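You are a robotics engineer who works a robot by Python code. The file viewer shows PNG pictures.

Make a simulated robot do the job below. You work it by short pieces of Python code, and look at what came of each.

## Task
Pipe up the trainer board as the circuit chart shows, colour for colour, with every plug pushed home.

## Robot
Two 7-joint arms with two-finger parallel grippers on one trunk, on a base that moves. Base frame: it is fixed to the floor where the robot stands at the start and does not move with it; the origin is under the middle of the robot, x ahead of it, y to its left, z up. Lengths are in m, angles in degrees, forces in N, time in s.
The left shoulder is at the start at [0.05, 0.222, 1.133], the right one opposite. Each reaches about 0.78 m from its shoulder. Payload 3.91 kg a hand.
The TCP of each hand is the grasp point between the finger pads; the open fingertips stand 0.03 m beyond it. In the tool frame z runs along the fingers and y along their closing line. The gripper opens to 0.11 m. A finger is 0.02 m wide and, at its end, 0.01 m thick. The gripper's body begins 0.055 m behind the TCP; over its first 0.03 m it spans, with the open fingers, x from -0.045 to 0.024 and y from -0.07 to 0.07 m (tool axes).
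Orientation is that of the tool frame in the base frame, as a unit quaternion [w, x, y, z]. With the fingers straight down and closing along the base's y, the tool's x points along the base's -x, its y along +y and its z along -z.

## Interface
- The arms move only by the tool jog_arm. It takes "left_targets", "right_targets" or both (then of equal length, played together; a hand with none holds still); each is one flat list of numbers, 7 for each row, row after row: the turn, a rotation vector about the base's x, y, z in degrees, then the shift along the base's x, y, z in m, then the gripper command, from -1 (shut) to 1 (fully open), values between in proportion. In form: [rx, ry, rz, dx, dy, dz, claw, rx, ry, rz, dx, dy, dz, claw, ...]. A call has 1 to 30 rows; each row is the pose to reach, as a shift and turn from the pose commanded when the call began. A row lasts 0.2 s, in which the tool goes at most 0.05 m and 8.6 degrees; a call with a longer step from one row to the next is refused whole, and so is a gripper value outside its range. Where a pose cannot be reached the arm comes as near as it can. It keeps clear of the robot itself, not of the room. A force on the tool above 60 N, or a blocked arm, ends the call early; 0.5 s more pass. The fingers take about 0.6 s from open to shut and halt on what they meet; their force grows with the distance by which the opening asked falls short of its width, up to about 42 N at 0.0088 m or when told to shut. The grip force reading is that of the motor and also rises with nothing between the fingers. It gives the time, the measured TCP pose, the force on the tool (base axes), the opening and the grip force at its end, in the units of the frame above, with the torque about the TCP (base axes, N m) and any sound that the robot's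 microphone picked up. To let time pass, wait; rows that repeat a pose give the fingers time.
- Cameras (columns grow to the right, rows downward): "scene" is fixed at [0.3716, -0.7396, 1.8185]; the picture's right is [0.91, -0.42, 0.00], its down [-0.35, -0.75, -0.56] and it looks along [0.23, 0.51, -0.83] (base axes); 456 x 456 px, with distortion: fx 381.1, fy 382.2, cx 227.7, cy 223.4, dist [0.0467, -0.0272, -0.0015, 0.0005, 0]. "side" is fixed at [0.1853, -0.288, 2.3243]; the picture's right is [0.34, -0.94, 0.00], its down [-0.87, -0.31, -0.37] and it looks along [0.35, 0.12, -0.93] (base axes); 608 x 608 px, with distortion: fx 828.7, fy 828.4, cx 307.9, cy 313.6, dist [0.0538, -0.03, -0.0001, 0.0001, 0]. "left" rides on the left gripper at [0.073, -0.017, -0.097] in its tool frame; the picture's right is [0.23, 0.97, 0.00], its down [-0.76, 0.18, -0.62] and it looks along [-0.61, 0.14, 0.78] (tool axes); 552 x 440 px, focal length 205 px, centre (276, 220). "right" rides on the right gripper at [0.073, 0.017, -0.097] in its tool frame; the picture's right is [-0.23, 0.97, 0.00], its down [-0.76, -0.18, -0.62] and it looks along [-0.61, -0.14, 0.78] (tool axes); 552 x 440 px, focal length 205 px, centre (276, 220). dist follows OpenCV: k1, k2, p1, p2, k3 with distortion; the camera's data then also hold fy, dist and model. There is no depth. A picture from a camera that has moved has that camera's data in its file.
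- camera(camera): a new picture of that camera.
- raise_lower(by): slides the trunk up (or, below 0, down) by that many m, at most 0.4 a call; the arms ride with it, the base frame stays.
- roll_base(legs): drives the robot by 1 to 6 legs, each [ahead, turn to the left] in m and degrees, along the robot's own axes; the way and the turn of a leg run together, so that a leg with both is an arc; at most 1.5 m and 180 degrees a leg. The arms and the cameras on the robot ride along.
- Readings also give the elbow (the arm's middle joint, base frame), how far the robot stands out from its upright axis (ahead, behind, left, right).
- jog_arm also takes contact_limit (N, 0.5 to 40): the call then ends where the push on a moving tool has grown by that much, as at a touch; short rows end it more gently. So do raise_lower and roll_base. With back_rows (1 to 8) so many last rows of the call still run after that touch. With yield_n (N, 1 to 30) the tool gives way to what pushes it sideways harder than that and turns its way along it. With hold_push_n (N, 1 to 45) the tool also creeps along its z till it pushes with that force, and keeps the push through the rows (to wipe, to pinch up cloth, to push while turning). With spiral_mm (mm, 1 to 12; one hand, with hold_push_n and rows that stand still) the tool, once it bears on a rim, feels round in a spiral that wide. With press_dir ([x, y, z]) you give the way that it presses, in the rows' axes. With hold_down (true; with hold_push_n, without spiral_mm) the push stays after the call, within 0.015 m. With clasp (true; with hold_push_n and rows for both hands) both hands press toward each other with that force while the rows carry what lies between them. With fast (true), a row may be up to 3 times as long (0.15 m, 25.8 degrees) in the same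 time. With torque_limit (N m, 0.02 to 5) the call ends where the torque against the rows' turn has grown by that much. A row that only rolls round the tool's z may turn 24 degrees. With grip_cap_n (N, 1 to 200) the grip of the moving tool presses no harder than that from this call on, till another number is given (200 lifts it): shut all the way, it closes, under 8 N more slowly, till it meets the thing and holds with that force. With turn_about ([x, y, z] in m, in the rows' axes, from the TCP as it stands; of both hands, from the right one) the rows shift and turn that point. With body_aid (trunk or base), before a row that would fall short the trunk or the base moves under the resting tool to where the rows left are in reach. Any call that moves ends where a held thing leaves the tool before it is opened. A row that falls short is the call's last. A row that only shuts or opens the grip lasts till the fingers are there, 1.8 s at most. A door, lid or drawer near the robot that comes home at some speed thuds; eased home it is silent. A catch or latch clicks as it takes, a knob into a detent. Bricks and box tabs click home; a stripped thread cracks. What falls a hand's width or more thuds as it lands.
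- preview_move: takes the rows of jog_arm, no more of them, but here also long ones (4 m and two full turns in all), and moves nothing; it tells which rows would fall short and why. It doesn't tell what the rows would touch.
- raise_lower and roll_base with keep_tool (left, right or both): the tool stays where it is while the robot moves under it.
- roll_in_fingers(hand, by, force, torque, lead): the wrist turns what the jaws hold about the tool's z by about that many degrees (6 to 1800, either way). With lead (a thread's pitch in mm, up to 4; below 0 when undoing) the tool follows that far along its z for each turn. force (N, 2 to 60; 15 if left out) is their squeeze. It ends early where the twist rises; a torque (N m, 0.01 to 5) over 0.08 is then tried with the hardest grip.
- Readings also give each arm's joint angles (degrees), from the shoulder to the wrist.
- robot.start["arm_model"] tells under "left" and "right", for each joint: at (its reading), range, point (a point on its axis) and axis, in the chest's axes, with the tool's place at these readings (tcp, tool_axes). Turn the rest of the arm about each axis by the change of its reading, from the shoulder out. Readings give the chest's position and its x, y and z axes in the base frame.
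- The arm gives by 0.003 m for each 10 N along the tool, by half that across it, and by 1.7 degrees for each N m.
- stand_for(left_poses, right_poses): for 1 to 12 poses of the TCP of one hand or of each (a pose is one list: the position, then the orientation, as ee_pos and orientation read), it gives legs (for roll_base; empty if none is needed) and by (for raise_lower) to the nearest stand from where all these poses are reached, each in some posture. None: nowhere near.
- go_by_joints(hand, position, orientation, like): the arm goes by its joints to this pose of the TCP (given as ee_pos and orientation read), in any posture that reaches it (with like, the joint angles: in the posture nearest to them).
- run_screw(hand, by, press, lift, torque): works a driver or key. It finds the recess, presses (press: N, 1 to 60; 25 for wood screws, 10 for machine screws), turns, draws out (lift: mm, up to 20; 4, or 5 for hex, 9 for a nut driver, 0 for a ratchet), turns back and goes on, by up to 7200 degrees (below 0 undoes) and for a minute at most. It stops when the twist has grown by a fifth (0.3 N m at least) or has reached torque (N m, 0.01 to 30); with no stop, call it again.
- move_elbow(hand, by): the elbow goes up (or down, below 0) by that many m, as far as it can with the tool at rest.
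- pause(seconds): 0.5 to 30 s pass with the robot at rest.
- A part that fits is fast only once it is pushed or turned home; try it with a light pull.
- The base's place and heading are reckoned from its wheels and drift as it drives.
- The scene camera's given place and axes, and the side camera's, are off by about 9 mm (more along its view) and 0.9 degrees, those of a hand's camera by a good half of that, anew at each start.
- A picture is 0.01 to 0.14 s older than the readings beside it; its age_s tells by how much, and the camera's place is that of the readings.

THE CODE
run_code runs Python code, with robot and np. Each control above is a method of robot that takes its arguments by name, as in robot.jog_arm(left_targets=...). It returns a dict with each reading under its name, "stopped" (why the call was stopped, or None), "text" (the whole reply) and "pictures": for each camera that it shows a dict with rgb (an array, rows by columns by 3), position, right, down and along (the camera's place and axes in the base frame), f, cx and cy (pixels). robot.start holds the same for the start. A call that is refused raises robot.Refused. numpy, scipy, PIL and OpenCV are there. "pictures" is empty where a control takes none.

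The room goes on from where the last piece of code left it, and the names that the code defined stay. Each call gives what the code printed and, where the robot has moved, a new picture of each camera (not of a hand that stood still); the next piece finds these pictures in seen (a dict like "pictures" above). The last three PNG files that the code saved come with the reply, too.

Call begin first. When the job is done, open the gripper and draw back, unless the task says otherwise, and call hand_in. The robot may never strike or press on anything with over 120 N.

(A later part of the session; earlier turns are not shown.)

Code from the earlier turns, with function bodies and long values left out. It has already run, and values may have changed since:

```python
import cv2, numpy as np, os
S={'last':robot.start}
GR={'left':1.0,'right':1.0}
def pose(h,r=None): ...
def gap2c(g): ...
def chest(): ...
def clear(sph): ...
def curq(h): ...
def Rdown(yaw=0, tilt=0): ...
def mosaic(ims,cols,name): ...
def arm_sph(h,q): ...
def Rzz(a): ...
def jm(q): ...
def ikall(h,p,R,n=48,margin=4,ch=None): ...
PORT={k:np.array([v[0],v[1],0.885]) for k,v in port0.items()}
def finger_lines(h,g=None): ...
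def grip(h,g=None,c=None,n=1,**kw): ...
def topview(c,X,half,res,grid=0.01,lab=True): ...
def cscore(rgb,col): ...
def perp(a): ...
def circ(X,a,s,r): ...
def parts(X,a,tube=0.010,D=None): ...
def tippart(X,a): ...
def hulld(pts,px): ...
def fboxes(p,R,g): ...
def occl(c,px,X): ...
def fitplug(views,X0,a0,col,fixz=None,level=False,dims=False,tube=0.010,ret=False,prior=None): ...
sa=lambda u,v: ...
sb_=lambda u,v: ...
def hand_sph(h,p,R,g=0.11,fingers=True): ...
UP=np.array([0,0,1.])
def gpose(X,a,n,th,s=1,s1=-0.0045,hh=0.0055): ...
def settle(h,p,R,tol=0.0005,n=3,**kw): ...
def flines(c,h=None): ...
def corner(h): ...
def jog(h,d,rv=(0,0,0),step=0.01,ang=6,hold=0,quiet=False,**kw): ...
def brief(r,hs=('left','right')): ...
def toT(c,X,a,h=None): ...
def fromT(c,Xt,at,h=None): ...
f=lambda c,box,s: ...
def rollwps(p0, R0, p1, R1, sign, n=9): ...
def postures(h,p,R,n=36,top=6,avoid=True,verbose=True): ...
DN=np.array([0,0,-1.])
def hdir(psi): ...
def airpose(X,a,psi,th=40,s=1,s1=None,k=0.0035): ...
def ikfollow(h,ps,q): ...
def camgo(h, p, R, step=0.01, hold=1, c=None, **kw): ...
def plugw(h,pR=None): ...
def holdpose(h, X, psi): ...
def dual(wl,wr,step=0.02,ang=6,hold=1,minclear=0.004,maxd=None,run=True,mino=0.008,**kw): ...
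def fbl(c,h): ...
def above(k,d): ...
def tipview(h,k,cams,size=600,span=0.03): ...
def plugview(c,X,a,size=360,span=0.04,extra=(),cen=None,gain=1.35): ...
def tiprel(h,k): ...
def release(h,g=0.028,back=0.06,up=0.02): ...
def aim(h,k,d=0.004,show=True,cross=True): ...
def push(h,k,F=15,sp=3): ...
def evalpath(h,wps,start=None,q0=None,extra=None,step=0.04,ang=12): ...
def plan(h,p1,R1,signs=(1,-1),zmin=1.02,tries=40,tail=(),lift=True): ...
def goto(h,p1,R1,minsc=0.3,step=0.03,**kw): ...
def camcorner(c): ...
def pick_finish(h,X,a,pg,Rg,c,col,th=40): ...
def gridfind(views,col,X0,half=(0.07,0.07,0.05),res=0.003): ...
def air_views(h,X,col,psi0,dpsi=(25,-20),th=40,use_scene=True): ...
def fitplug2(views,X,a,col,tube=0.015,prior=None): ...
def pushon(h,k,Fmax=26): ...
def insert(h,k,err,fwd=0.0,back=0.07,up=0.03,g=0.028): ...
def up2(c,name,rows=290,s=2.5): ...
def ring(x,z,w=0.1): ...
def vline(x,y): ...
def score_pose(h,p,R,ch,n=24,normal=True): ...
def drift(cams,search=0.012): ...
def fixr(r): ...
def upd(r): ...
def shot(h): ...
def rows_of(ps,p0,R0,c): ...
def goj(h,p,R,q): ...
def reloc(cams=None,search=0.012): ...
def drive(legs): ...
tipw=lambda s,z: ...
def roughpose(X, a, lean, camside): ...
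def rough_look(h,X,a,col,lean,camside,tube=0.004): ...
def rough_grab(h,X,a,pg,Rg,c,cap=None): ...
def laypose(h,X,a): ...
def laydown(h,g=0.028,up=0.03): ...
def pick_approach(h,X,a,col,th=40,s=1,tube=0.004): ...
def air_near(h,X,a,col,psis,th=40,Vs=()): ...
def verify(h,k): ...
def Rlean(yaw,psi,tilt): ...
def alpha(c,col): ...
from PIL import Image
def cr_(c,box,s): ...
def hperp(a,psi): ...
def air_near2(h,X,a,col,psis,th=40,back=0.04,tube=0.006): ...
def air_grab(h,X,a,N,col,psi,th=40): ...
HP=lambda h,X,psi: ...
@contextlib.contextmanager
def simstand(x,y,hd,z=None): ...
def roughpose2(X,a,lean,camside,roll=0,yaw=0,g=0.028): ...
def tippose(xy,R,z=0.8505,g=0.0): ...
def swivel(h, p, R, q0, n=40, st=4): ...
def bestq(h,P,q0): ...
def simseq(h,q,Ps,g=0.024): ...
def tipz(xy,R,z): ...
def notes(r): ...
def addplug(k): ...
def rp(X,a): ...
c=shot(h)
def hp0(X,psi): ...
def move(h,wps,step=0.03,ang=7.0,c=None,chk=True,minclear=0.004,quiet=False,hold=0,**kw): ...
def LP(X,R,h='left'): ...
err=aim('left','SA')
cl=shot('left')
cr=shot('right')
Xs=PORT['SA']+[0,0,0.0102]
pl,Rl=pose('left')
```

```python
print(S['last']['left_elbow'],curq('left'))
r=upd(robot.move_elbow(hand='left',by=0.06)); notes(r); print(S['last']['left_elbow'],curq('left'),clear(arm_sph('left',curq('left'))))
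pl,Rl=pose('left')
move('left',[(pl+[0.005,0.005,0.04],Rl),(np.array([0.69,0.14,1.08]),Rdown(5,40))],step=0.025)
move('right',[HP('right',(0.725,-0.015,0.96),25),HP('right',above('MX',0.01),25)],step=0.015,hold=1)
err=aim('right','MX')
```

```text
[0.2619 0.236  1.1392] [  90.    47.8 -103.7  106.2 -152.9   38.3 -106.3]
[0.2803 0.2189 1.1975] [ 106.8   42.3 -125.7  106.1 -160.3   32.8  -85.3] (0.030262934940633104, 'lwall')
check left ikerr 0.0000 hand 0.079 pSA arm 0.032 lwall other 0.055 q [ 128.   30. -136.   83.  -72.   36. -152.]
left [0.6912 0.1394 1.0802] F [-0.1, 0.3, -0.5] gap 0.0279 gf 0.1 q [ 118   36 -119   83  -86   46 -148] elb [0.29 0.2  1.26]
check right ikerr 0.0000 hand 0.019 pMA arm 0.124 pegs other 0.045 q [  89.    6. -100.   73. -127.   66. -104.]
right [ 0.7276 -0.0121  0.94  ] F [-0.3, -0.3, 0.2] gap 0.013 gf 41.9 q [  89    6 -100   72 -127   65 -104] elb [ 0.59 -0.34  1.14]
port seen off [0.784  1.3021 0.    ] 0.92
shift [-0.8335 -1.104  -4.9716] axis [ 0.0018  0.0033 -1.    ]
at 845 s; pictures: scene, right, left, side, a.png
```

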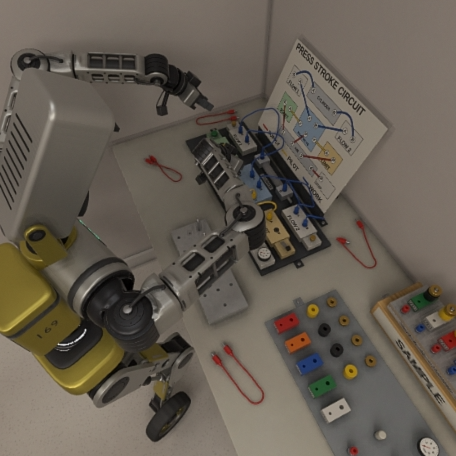

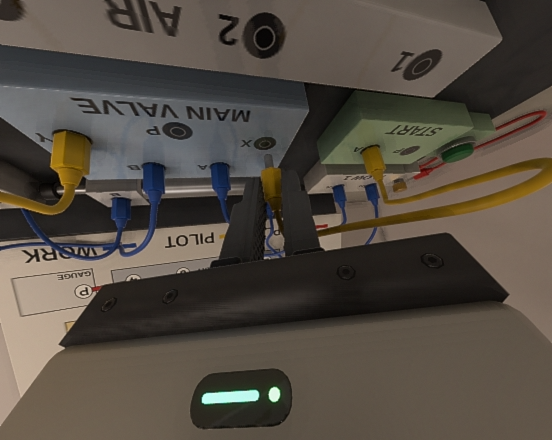

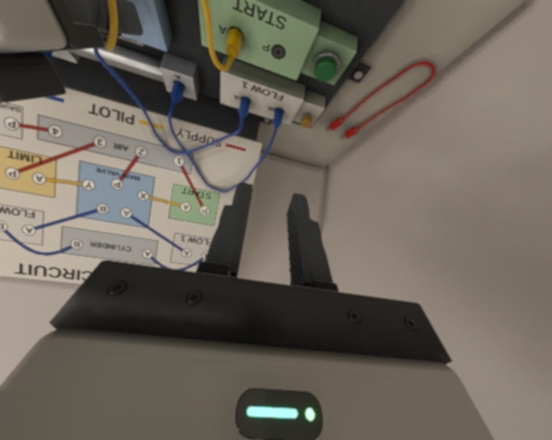

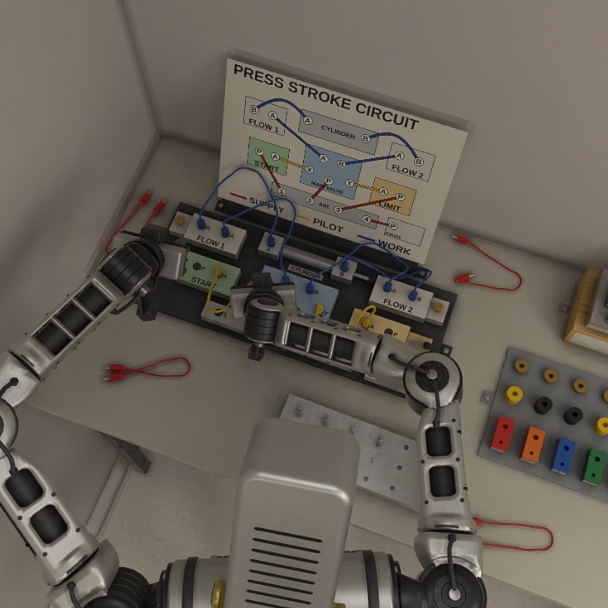

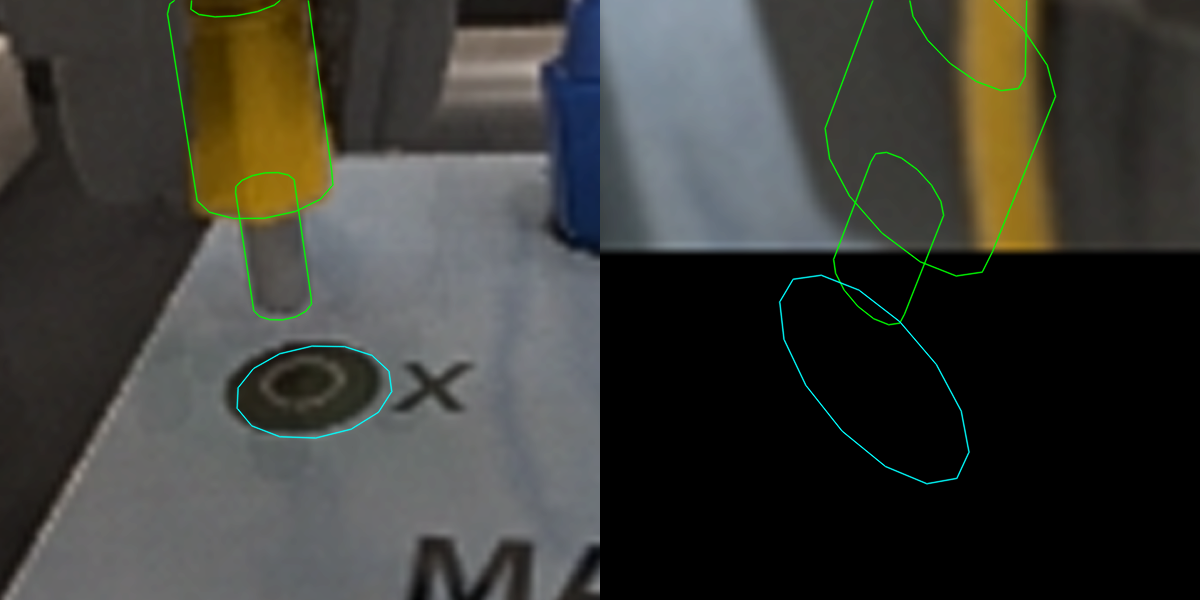

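```python
insert('right','MX',err,fwd=0.0,back=0.06,up=0.015)
addplug('MX')
```

```text
start [-0.342  -1.0791  3.4287]
NOTE ['the right tool went since the first touch: [0.0006, -0.0001, -0.0122]', 'heard: snap', 'stopped in row 10 (right hand): it sank and bears again, or is held from two sides; the commanded pose is now the measured one']
after push [  1.706    0.4369 -11.736 ] [0.1, -2.0, 3.0] 0.0129
verify MX: depth -11.7, pushed -11.7 at 16.0 N, pulled -11.7 at -3.0 N
at 857 s; pictures: scene, right, side
```

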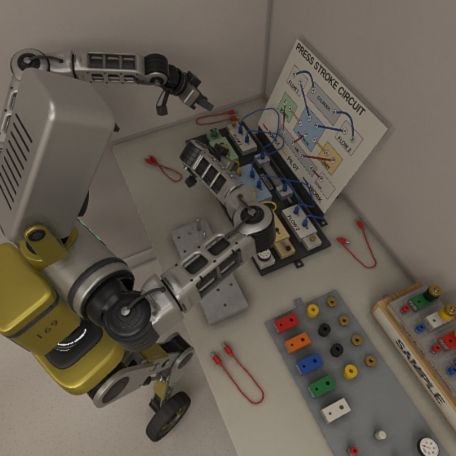

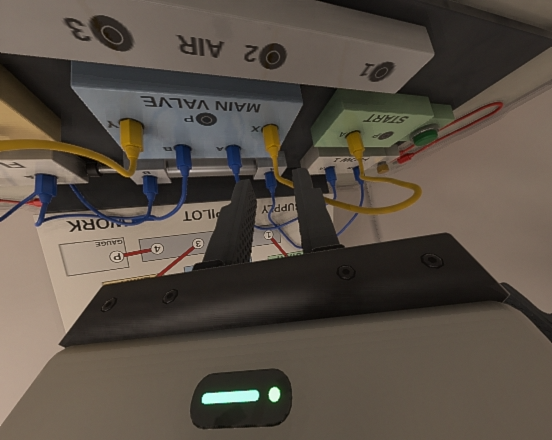

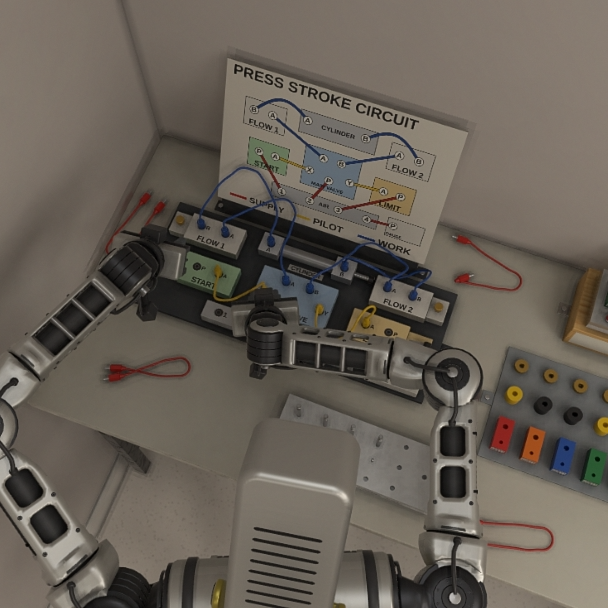

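```python
pr_,Rr=pose('right')
move('right',[(pr_+[-0.015,-0.005,0.03],Rr),(pr_+[-0.03,-0.01,0.1],Rr)],step=0.025,quiet=True)
c2=shot('side')
Image.fromarray(topview(c2,np.array([0.53,0.14,0.855]),0.11,0.00025)).save('a.png')
for R_,p_ in[(Rdown(70,15),(0.55,0.05,1.0)),(Rlean(-80,100,30),(0.54,0.08,1.0)),(Rlean(-60,120,45),(0.53,0.12,0.98))]:
    print(plan('right',np.array(p_),R_,lift=False,tries=3)[0])
```

```text
plan right 0.62 {'q': array([  94,   -7,  -89,   69,  -94,   79, -150]), 'hand': 0.117, 'arm': 0.155, 'other': 0.022, 'body': 0.185, 'jm': 16, 'sg': -1}
0.6150339776344788
plan right -0.47 {'q': array([  78,   -6,  -70,   71, -106,   76,   -5]), 'hand': 0.121, 'arm': 0.077, 'other': -0.015, 'body': 0.188, 'jm': 17, 'sg': 1}
-0.4682393952117749
plan right -0.89 {'q': array([ 73, -10, -67,  56, -91,  66, -41]), 'hand': 0.104, 'arm': 0.053, 'other': -0.029, 'body': 0.188, 'jm': 13, 'sg': 1}
-0.8857698156828969
at 859 s; pictures: scene, right, side, a.png
```

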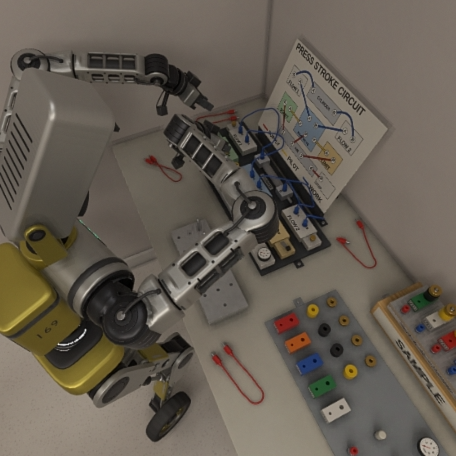

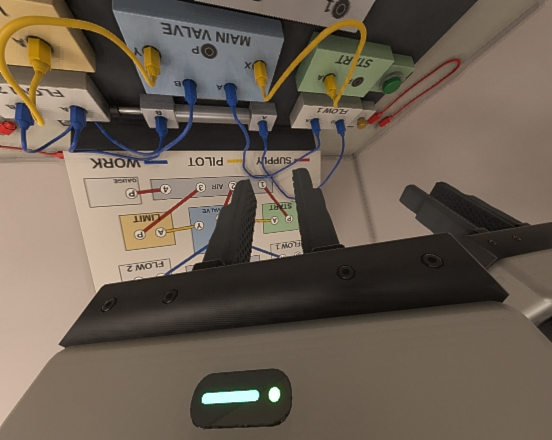

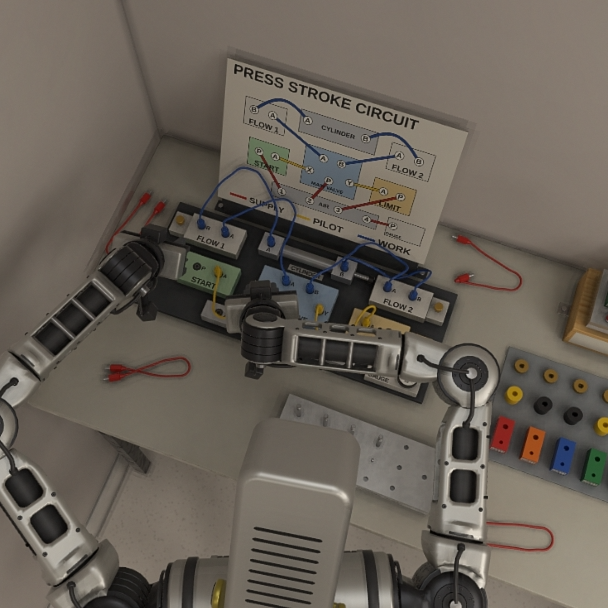

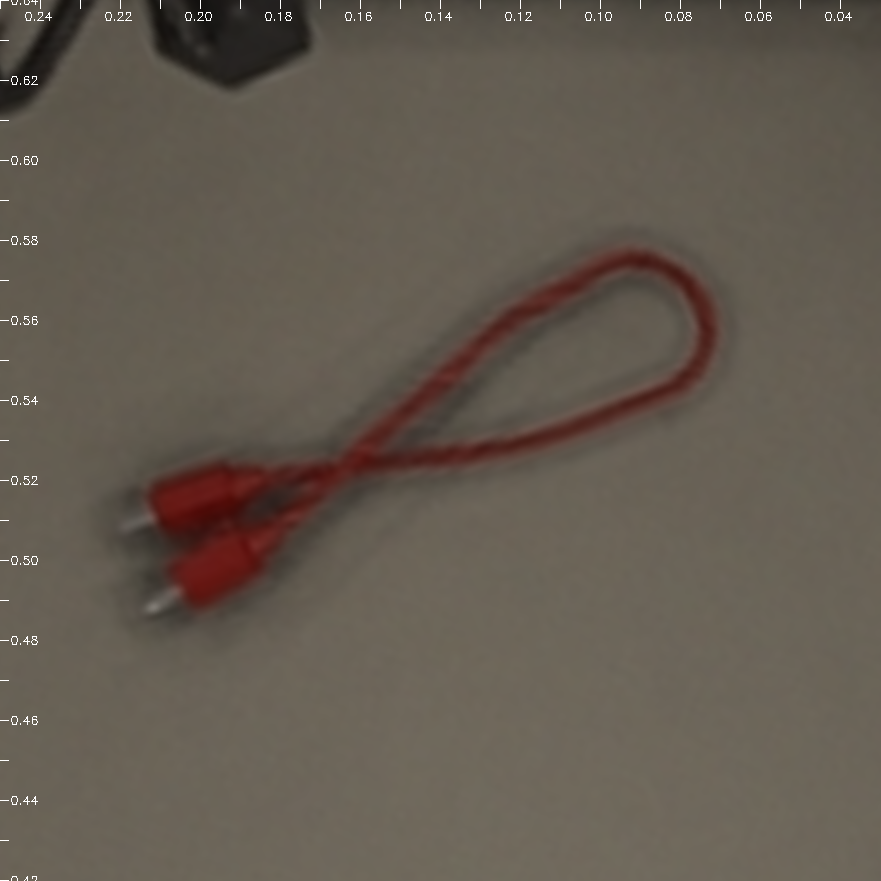

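```python
XA,aA,rms=fitplug([c2],np.array([0.516,0.202,0.855]),np.array([-0.28,0.96,0]),'r',level=True,fixz=0.855,tube=0.004); print(XA,aA,rms)
XB,aB,rms=fitplug([c2],np.array([0.498,0.196,0.855]),np.array([-0.5,0.87,0]),'r',level=True,fixz=0.855,tube=0.004); print(XB,aB,rms)
c0,C0=chest(); hd0=np.degrees(np.arctan2(C0[1,0],C0[0,0]))
tests={'vert115':tippose((0.475,0.215),Rdown(115,0)),'vert-65':tippose((0.475,0.215),Rdown(-65,0)),
       'pickB':gpose(XB,aB,UP,40),'pickA70':gpose(np.array([0.535,0.2,0.855]),hdir(70),UP,40)}
for back in(0,0.07,0.14):
  with simstand(*(c0[:2]-back*hdir(hd0)[:2]),hd0):
    for k,P in tests.items():
      for hh in('left','right'):
        L=[(min(clear(arm_sph(hh,q))[0]/0.04,jm(q)/12),q) for q in ikall(hh,*P,14) if q[2]<0 and q[5]>0]
        if L:
            s,q=max(L,key=lambda t:t[0]); print(back,k,hh,'%.2f'%s,np.round(q).astype(int),'%.3f'%clear(arm_sph(hh,q))[0])
```

```text
[0.5143 0.1997 0.855 ] [-0.3343  0.9425  0.    ] 0.28157056837424915
[0.5051 0.1955 0.855 ] [-0.9901 -0.1405  0.    ] 0.4328391893338589
0 vert115 left 0.76 [  41   48  -34   96 -120  106  -59] 0.035
0 vert-65 left 0.76 [  40   50  -33   95 -119  105  118] 0.030
0 pickA70 left 1.19 [ 13  -6  -6 108 138  87  42] 0.048
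0.07 vert115 left 1.15 [  96   46 -115   75  -80   71  -61] 0.046
0.07 vert-65 left 1.21 [  55   42  -44   74 -120  101  111] 0.055
0.07 pickA70 left 1.43 [  80   37 -104   91 -147   88  114] 0.072
0.14 vert115 left 1.83 [ 79  32 -82  44 -98  85 -75] 0.073
0.14 vert-65 left 1.37 [  70   30  -54   43 -121   93   99] 0.055
0.14 pickA70 left 1.64 [  79   27 -102   69 -144   78  105] 0.103
at 859 s; pictures: none, as the robot has not moved
```

```python
move('right',[(np.array([0.66,-0.12,1.1]),Rdown(30,40)),(np.array([0.66,-0.22,1.12]),Rdown(30,40))],quiet=True)
r=drive([[-0.12,0]]); reloc()
GR['left']=gap2c(0.05)
goto('left',np.array([0.50,0.19,0.97]),Rdown(112,0),signs=(1,),lift=False)
c=shot('left')
Image.fromarray(topview(c,np.array([0.51,0.19,0.855]),0.06,0.00015)).save('a.png')
```

```text
[0.066, -0.3087, 22.6] [0.657, 0.293, 0.456, 0.492] [ 0.0686 -0.3072  1.1465]
drift n 12 shift mm [-0.3509  0.5805] turn -0.16 res [2.4 1.  1.2 0.9 0.8 1.  0.6 1.5 1.4 1.1 0.5 0.5]
plan left -1.01 {'sg': 1}
Traceback (most recent call last):
  File "code176", line 4, in <module>
    goto('left',np.array([0.50,0.19,0.97]),Rdown(112,0),signs=(1,),lift=False)
    ~~~~^^^^^^^^^^^^^^^^^^^^^^^^^^^^^^^^^^^^^^^^^^^^^^^^^^^^^^^^^^^^^^^^^^^^^^
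  File "code47", line 4, in goto
    if sc<minsc: raise RuntimeError('no good plan')
                 ^^^^^^^^^^^^^^^^^^^^^^^^^^^^^^^^^^
RuntimeError: no good plan
at 862 s; pictures: scene, right, left, side
```

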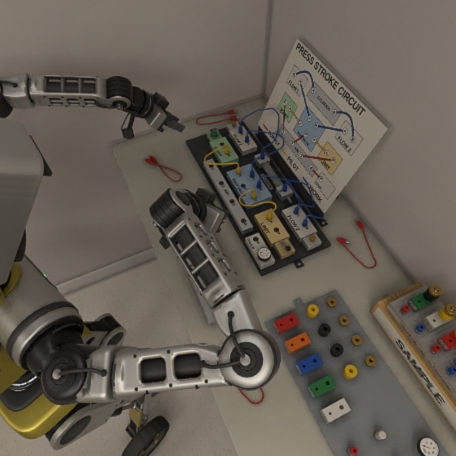

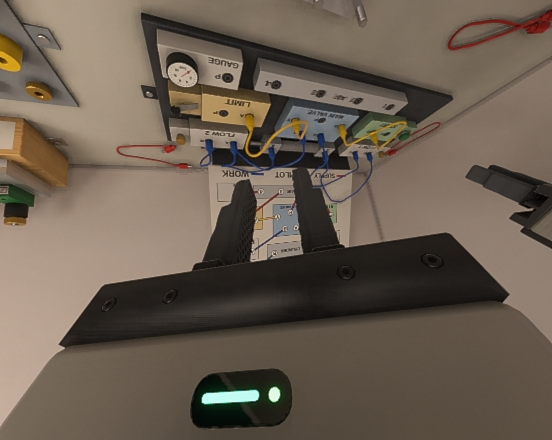

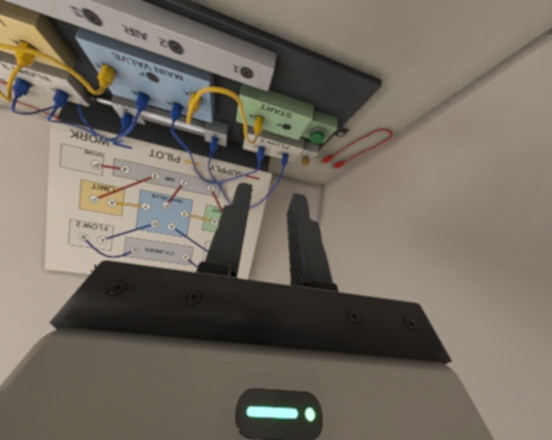

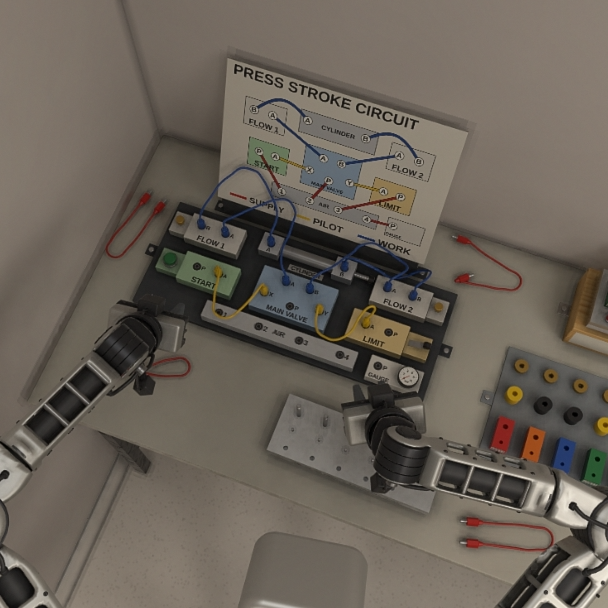

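```python
goto('left',np.array([0.50,0.19,0.97]),Rdown(112,0),signs=(-1,),lift=False)
c=shot('left')
Image.fromarray(topview(c,np.array([0.51,0.19,0.855]),0.06,0.00015)).save('a.png')
```

```text
plan left 0.96 {'q': array([ 108,   29, -129,   53,  -59,   77,  -75]), 'hand': 0.07, 'arm': 0.089, 'other': 0.233, 'body': 0.256, 'jm': 18, 'sg': -1}
left [0.5013 0.1894 0.971 ] F [-0.1, -0.1, 0.4] gap 0.0496 gf 0.0 q [ 106   30 -124   52  -63   79  -75] elb [0.22 0.14 1.21]
at 867 s; pictures: scene, left, side, a.png
```

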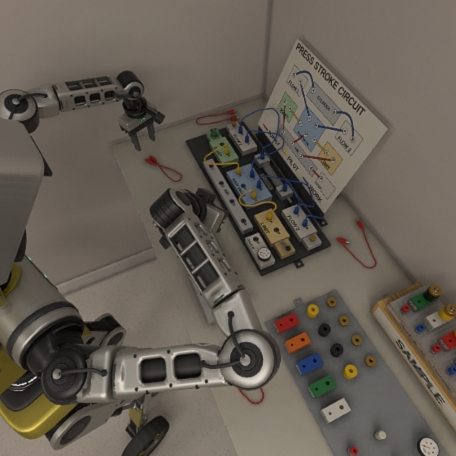

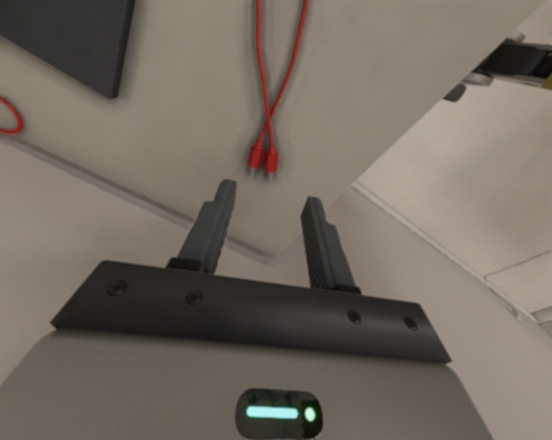

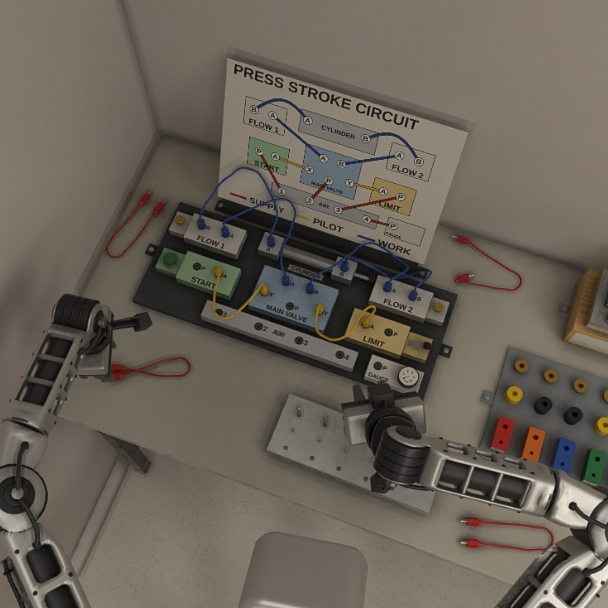

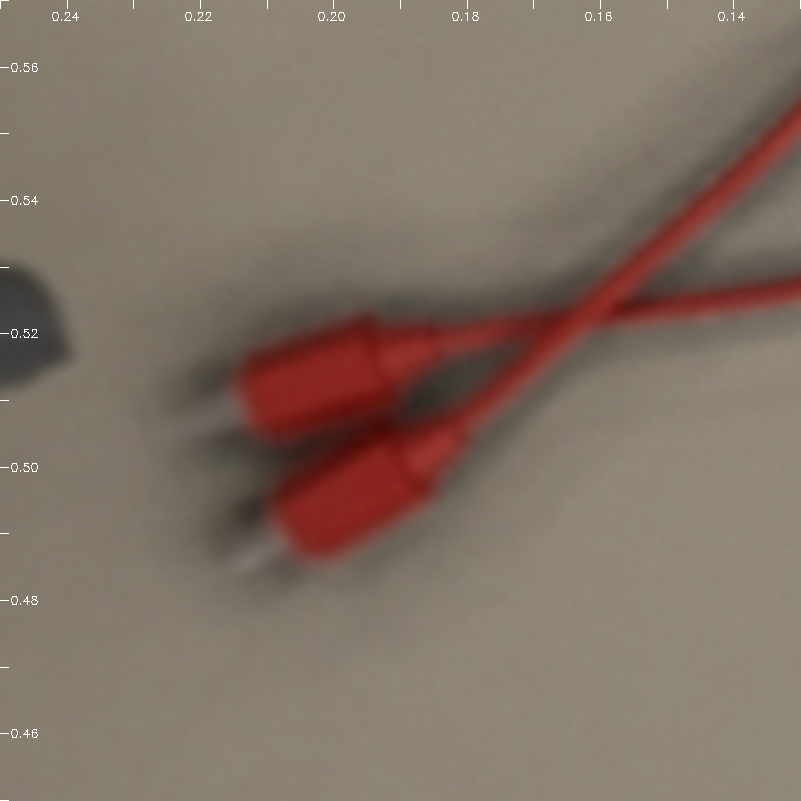

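```python
g=0.085; GR['left']=gap2c(g)
def fpose(xy,yaw,z,g=g): 
    return np.r_[np.array(xy)-(g/2+0.005)*hdir(yaw-90)[:2],z+0.03],Rdown(yaw,0)
move('left',[fpose((0.496,0.2207),115,0.872)],step=0.02,hold=3)
c=shot('left'); print((c['tcp'][0]-pose('left')[0])*1000,S['last']['left_finger_gap'])
camgo('left',*fpose((0.496,0.2207),115,0.864,S['last']['left_finger_gap']),c=c,hold=0)
r=jog('left',[0,0,-0.0125],step=0.0015,contact_limit=3); print(corner('left'))
c=shot('left'); Image.fromarray(topview(c,np.array([0.50,0.21,0.855]),0.05,0.00015)).save('a.png')
```

```text
check left ikerr 0.0000 hand 0.023 table arm 0.078 lwall other 0.339 q [ 104.   39. -128.   67.  -67.   68.  -67.]
left [0.4519 0.1999 0.9033] F [-0.1, 0.8, -0.2] gap 0.0844 gf 0.0 q [ 101   40 -124   67  -71   70  -66] elb [0.18 0.17 1.18]
[-0.4406 -0.4013 -1.1247] 0.0844
left [0.4537 0.2006 0.8813] F [0.9, -0.3, 1.1] gap 0.0844 gf 0.0 q [  98   40 -123   65  -71   67  -67] elb [0.18 0.17 1.18]
[0.4497 0.2097 0.8513]
at 872 s; pictures: scene, left, side, a.png
```

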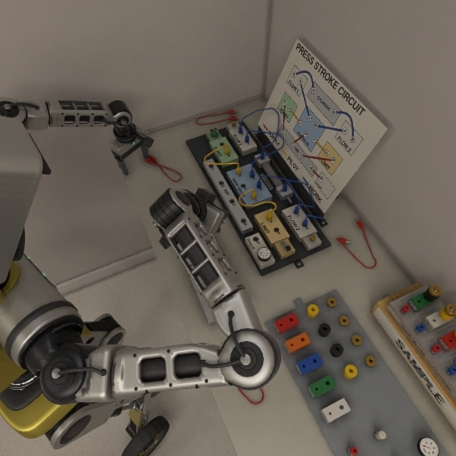

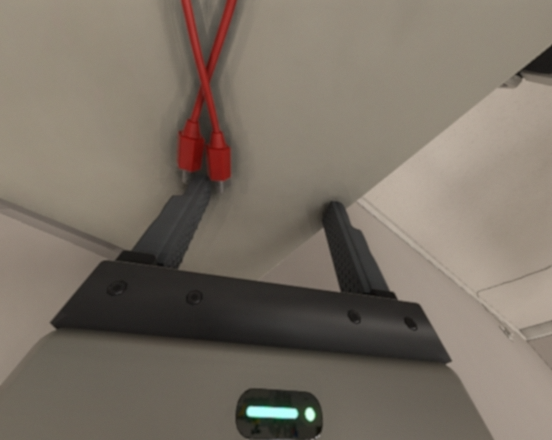

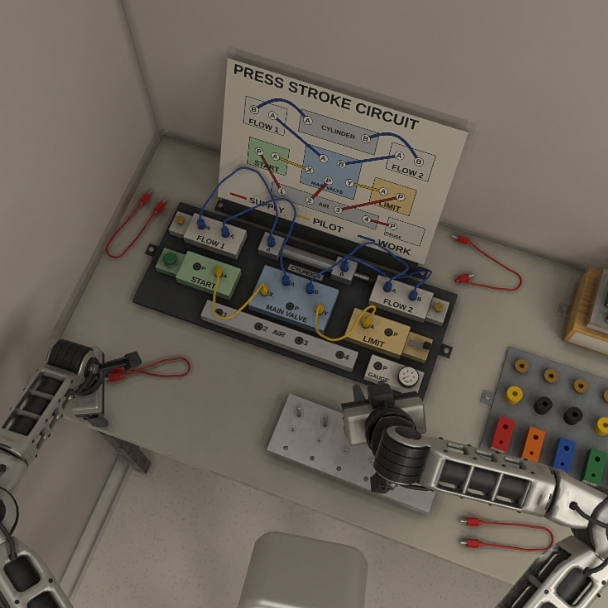

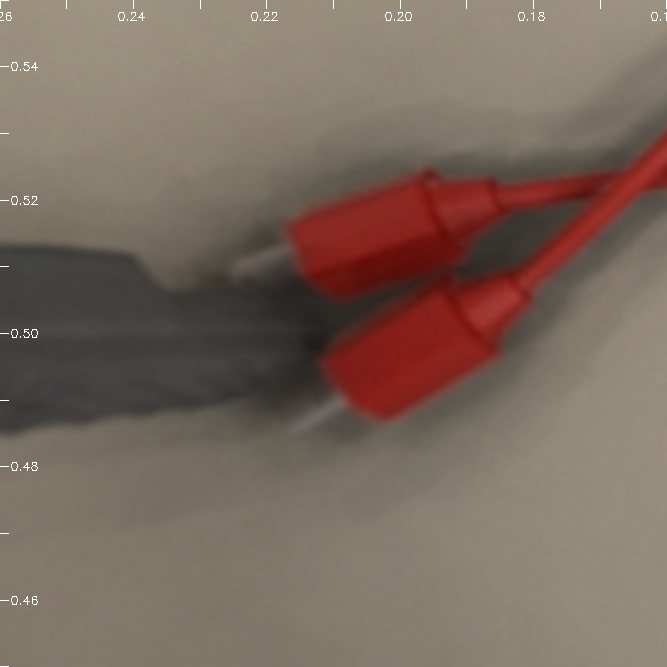

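```python
z=0.8535
W=[fpose((0.498,0.2215),115,z),fpose((0.511,0.226),110,z),fpose((0.521,0.218),102,z),fpose((0.545,0.216),88,z),fpose((0.563,0.208),76,z)]
r=move('left',W,step=0.005,ang=3,minclear=0.0,contact_limit=4)
jog('left',[-0.005,0,0],quiet=True); jog('left',[0,0,0.05],step=0.02,quiet=True); grip('left',0.028)
move('left',[(np.array([0.54,0.19,0.96]),Rdown(90,0))],hold=2,quiet=True)
c=shot('left'); Image.fromarray(topview(c,np.array([0.54,0.17,0.855]),0.08,0.0002)).save('a.png')
```

```text
check left ikerr 0.0002 hand 0.005 table arm 0.060 lwall other 0.331 q [  89.   22. -116.   29.  -67.   76. -122.]
left [0.5169 0.2197 0.8831] F [0.0, 0.3, 0.1] gap 0.0844 gf 0.0 q [  88   21 -115   26  -68   78 -123] elb [0.26 0.11 1.13]
at 879 s; pictures: scene, left, side, a.png
```

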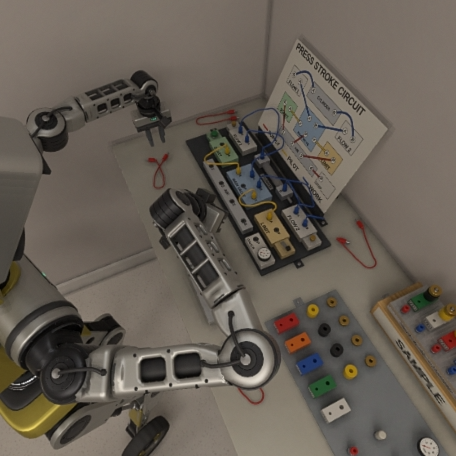

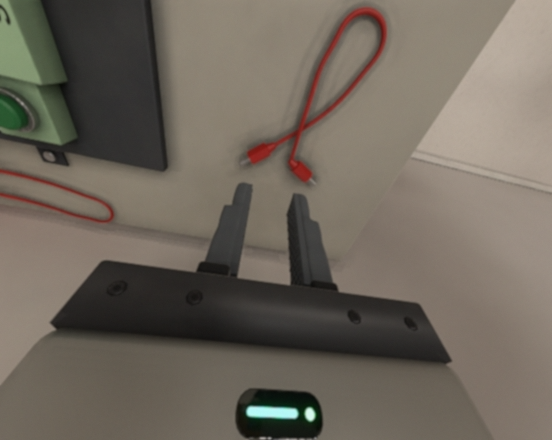

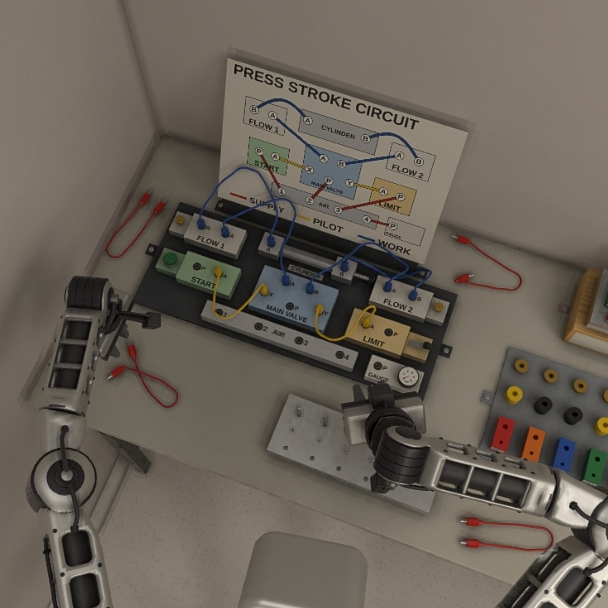

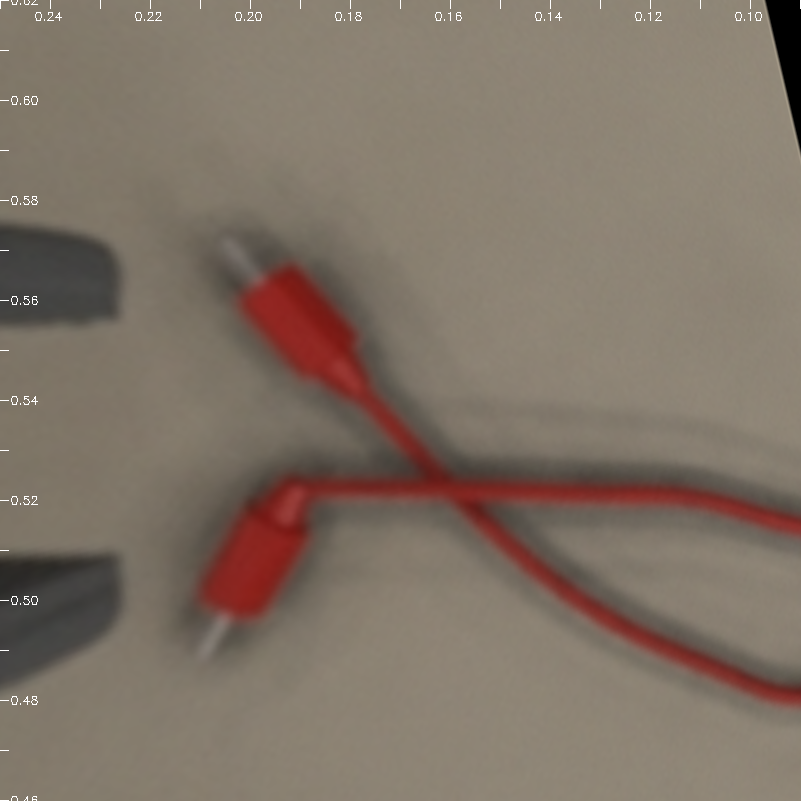

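```python
X,a,rms=fitplug([c],np.array([0.556,0.19,0.855]),hdir(42),'r',level=True,fixz=0.855,tube=0.004); print(X,a,rms)
pg,Rg=gpose(X,a,UP,40)
goto('left',pg+[0,0,0.03],Rg,signs=(-1,),zmin=0.99)
A=pick_approach('left',X,a,'r')
```

```text
[0.5553 0.1898 0.855 ] [0.7571 0.6534 0.    ] 0.10090972667312861
plan left 0.90 {'q': array([ 101,   35, -131,   88, -141,   51,  105]), 'hand': 0.032, 'arm': 0.087, 'other': 0.262, 'body': 0.258, 'jm': 15, 'sg': -1}
left [0.5395 0.1766 0.9066] F [-0.7, -1.0, -0.1] gap 0.0277 gf 0.1 q [  96   39 -122   89 -142   54   99] elb [0.19 0.17 1.16]
fit [0.5546 0.1888 0.855 ] [0.7828 0.6223 0.    ] 0.07
fit [0.5541 0.1867 0.855 ] [0.7825 0.6226 0.    ] 0.073
off [-0.4587  0.2639 13.8751]
at 888 s; pictures: scene, left, side
```

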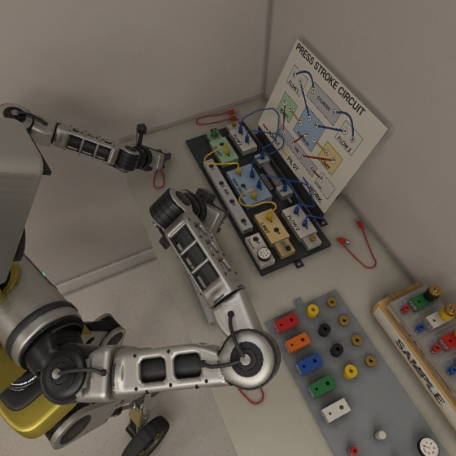

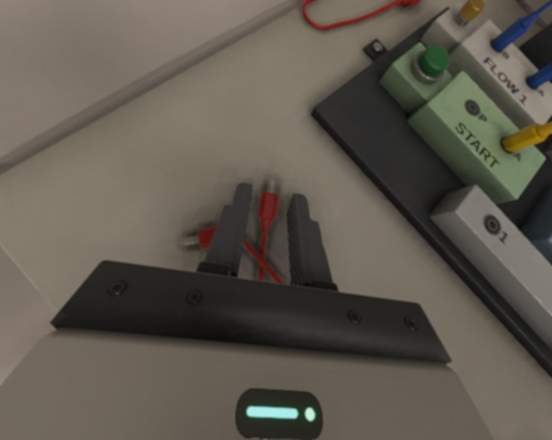

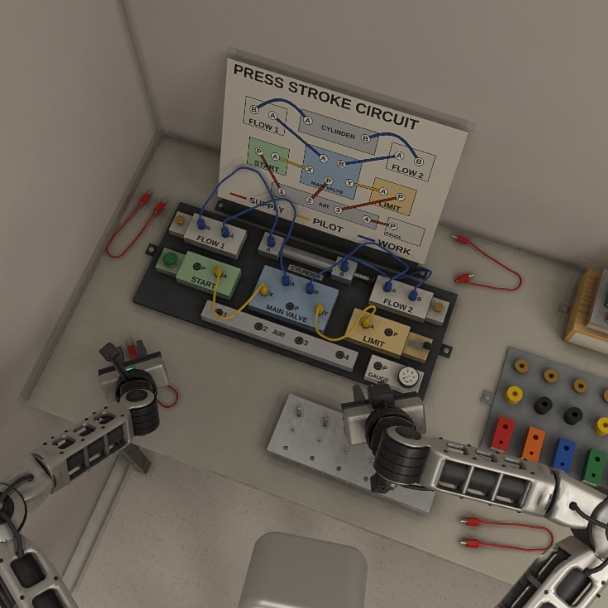

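```python
pick_finish('left',*A,'r')
```

```text
NOTE ["stopped in row 8 (left hand): the force on the tool changed by as much as was asked; the commanded pose now lies on the row's line, as far along as the tool got"]
corner [0.5516 0.1856 0.8505] [0.5518 0.1849 0.8483]
fit [0.5545 0.1886 0.8565] [0.7776 0.6287 0.    ] 0.075 s1 -0.0042
held [-0.0027 -0.0005  0.0294] [ 0.641  -0.0073  0.7675]
left [0.538  0.174  0.9059] F [-1.0, -0.1, 0.2] gap 0.0132 gf 41.9 q [  96   40 -122   89 -144   53   98] elb [0.18 0.18 1.16]
at 892 s; pictures: scene, left, side, a.png
```

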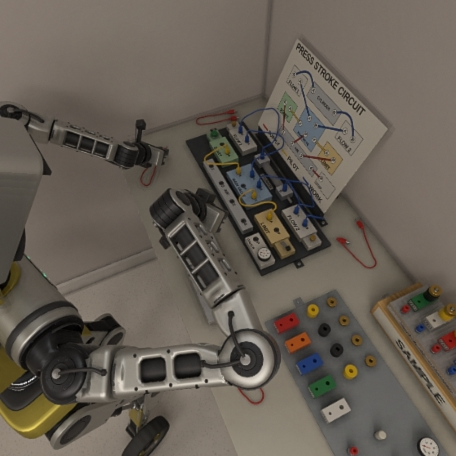

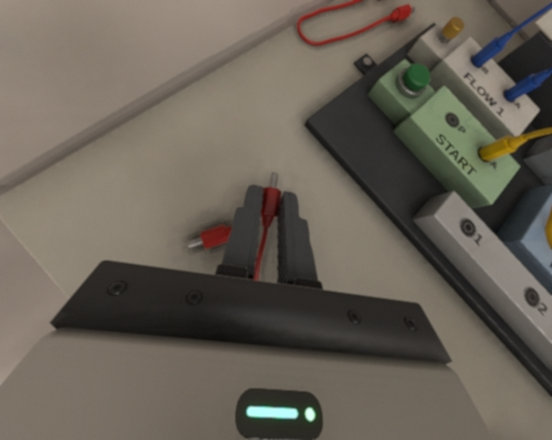

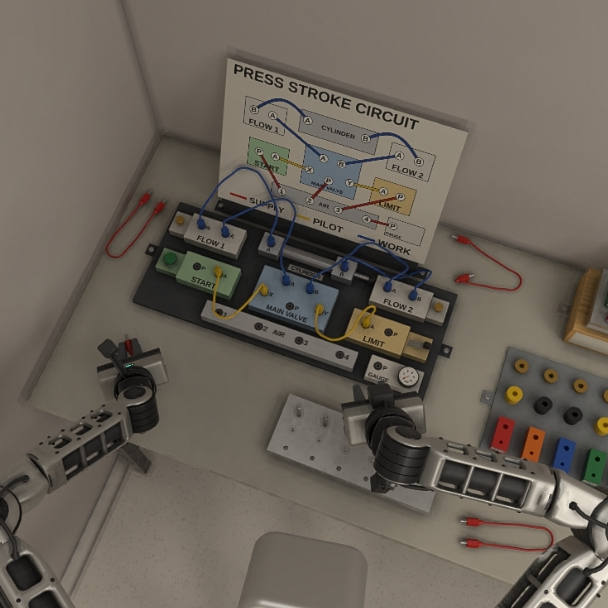

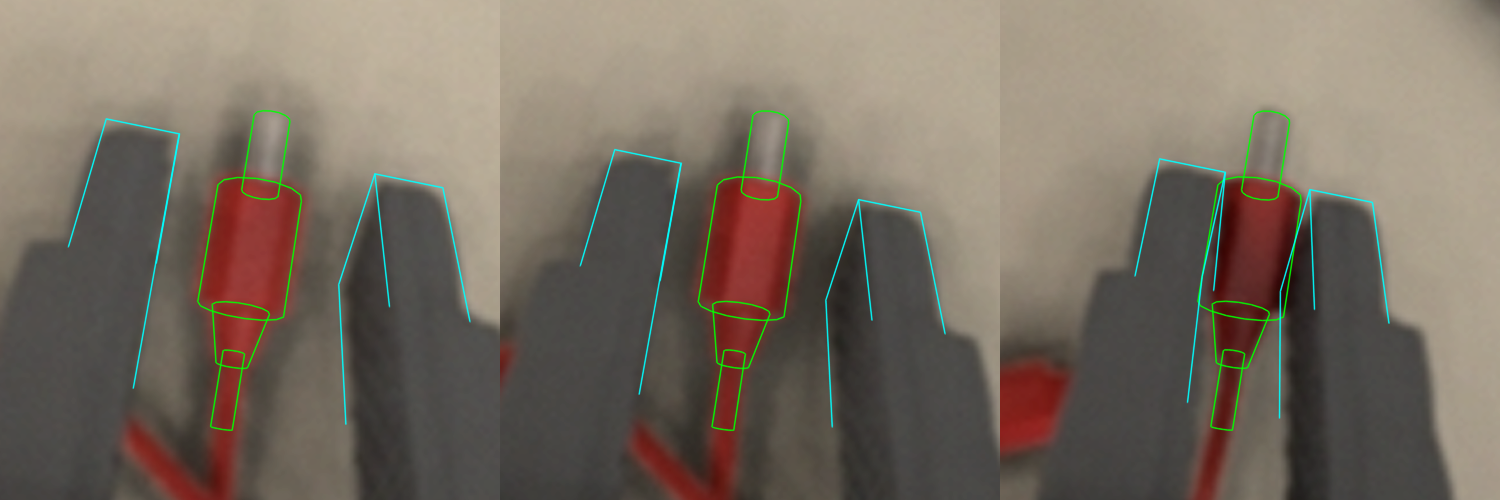

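```python
p,R=pose('left')
W=[(p+[0,-0.01,0.1],R),(p+[0,-0.03,0.2],Rlean(205,25,48)),(np.array([0.54,0.10,1.22]),Rlean(195,15,45))]
print(simseq('left',curq('left'),W)[0])
r=move('left',W,step=0.012,hold=2)
```

```text
[(0.0, 0.077, 22), (0.0, 0.074, 28), (0.0, 0.078, 33)]
check left ikerr 0.0002 hand 0.043 table arm 0.074 lwall other 0.227 q [ 127.   40. -106.   86.  -91.   65.   41.]
left [0.5391 0.0983 1.2206] F [-0.1, 0.3, -0.4] gap 0.0132 gf 41.8 q [ 127   40 -106   86  -91   65   41] elb [0.14 0.15 1.29]
at 899 s; pictures: scene, left, side
```

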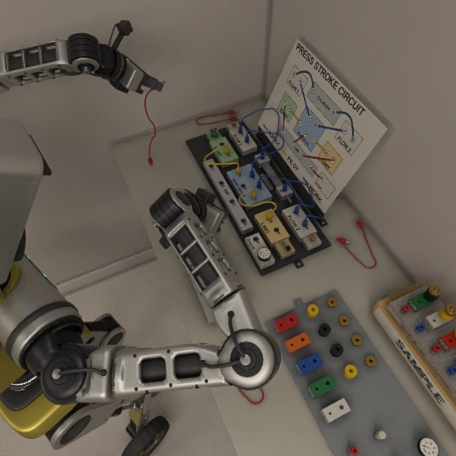

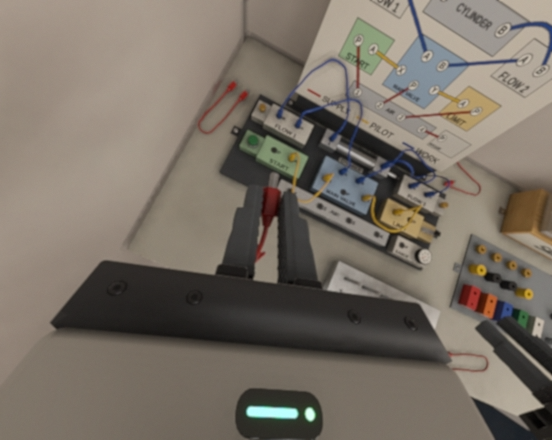

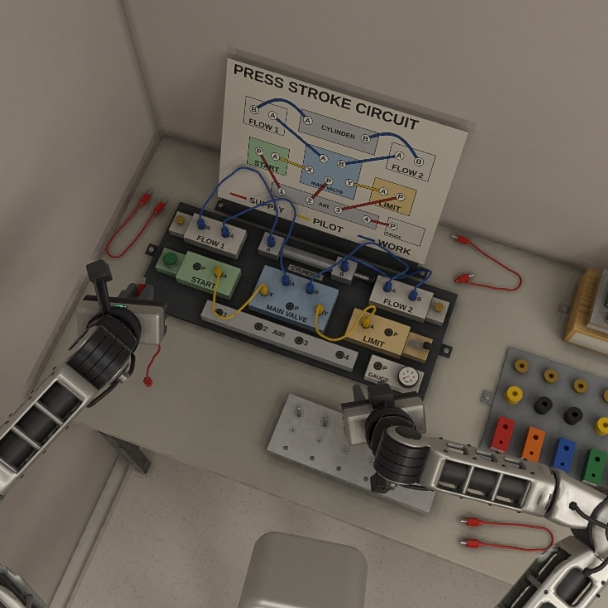

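```python
move('left',[(np.array([0.55,0.04,1.31]),Rlean(190,10,45))],step=0.015,quiet=True)
goto('left',np.array([0.57,-0.03,1.34]),Rdown(0,42),signs=(1,),step=0.015,lift=False)
r=drive([[0.11,0]]); upd(robot.pause(seconds=1.5)); reloc()
print(plugw('left'))
cs=[shot('scene'),shot('side'),shot('right')]
X,sc=gridfind(cs,'r',plugw('left')[0]+[0.02,0,-0.26]); print(X,sc)
```

```text
plan left 0.95 {'q': array([ 129,   16,  -89,   58,  -80,   81, -157]), 'hand': 0.225, 'arm': 0.145, 'other': 0.186, 'body': 0.182, 'jm': 15, 'sg': 1}
left [ 0.5675 -0.0292  1.3407] F [0.1, 0.4, 0.3] gap 0.0132 gf 41.5 q [ 129   17  -88   58  -81   82 -156] elb [0.21 0.07 1.33]
[0.1675, -0.2643, 22.5] [0.601, 0.293, 0.353, 0.492] [ 0.1713 -0.2635  1.1497]
drift n 6 shift mm [-0.9569 -2.3476] turn 0.02 res [1.4 0.2 0.2 0.2 0.1 0.2]
(array([0.6922, 0.0119, 1.3213]), array([ 0.0388, -0.0003, -0.9992]))
[0.7112 0.0469 1.1103] 0.5868752515484804
at 914 s; pictures: scene, right, left, side
```

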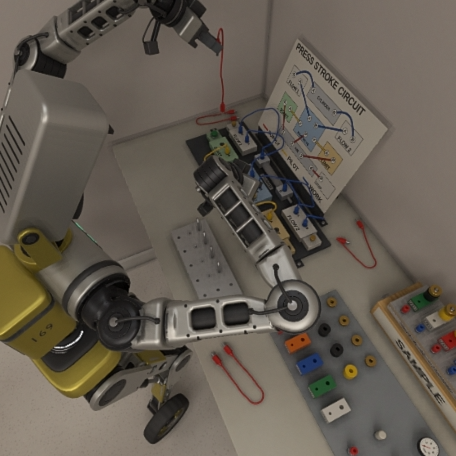

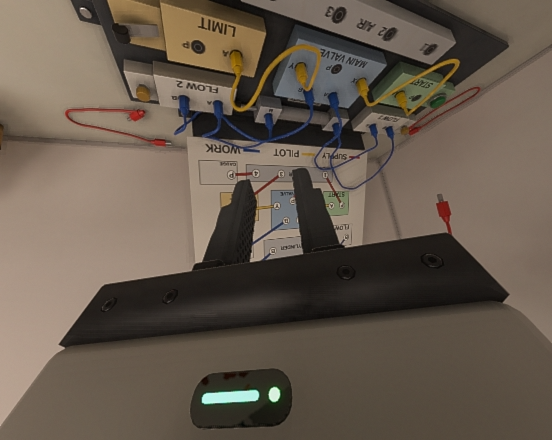

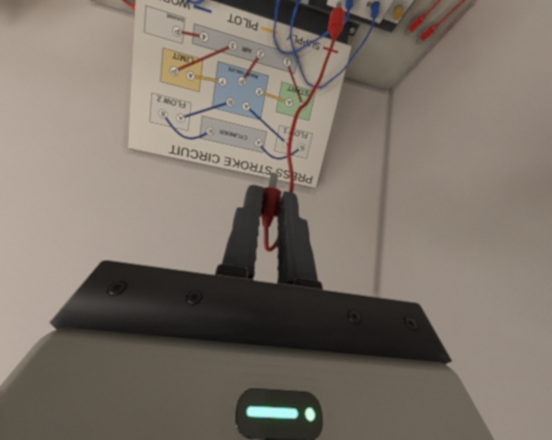

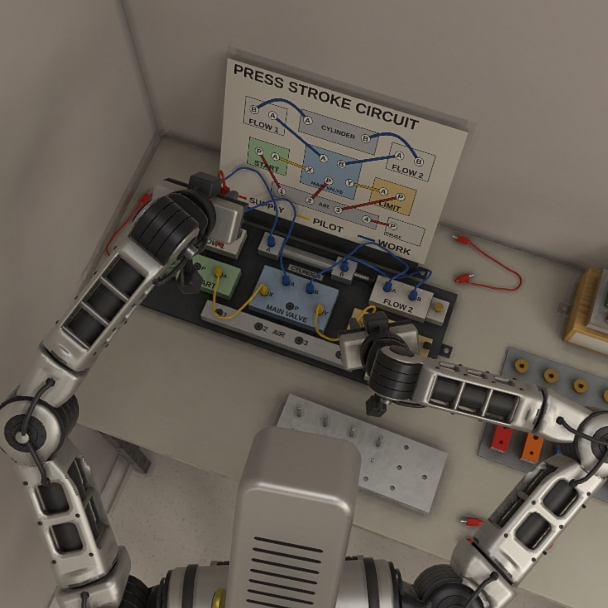

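```python
jog('left',[0.015,-0.05,-0.015],step=0.01,hold=1,quiet=True); r=upd(robot.pause(seconds=1.0))
GR['right']=gap2c(0.045)
X,a,Vs=air_views('right',X+[0.015,-0.05,-0.015],'r',58,dpsi=(-25,),use_scene=True)
X,a,N=air_near('right',X,a,'r',(20,64))
```

```text
plan right 0.98 {'q': array([ 103,   32,  -84,  100,  -99,   68, -144]), 'hand': 0.182, 'arm': 0.239, 'other': 0.082, 'body': 0.17, 'jm': 24, 'sg': -1}
right [ 0.6653 -0.0994  1.1278] F [0.5, 0.0, -0.7] gap 0.0448 gf 0.0 q [ 103   32  -83   99 -100   68 -144] elb [ 0.59 -0.48  1.21]
grid [0.7402 0.0019 1.0963] 0.8242384218241549
[0.7406 0.002  1.0954] [ 0.0821  0.0681 -0.9943] 0.167752208872179
[0.7435 0.0052 1.0954] [ 0.0321  0.0337 -0.9989] 0.14473572754630687
[0.7432 0.0049 1.0955] [ 0.0237  0.0275 -0.9993] 0.11132972110474422
at 927 s; pictures: scene, right, left, side, a.png
```

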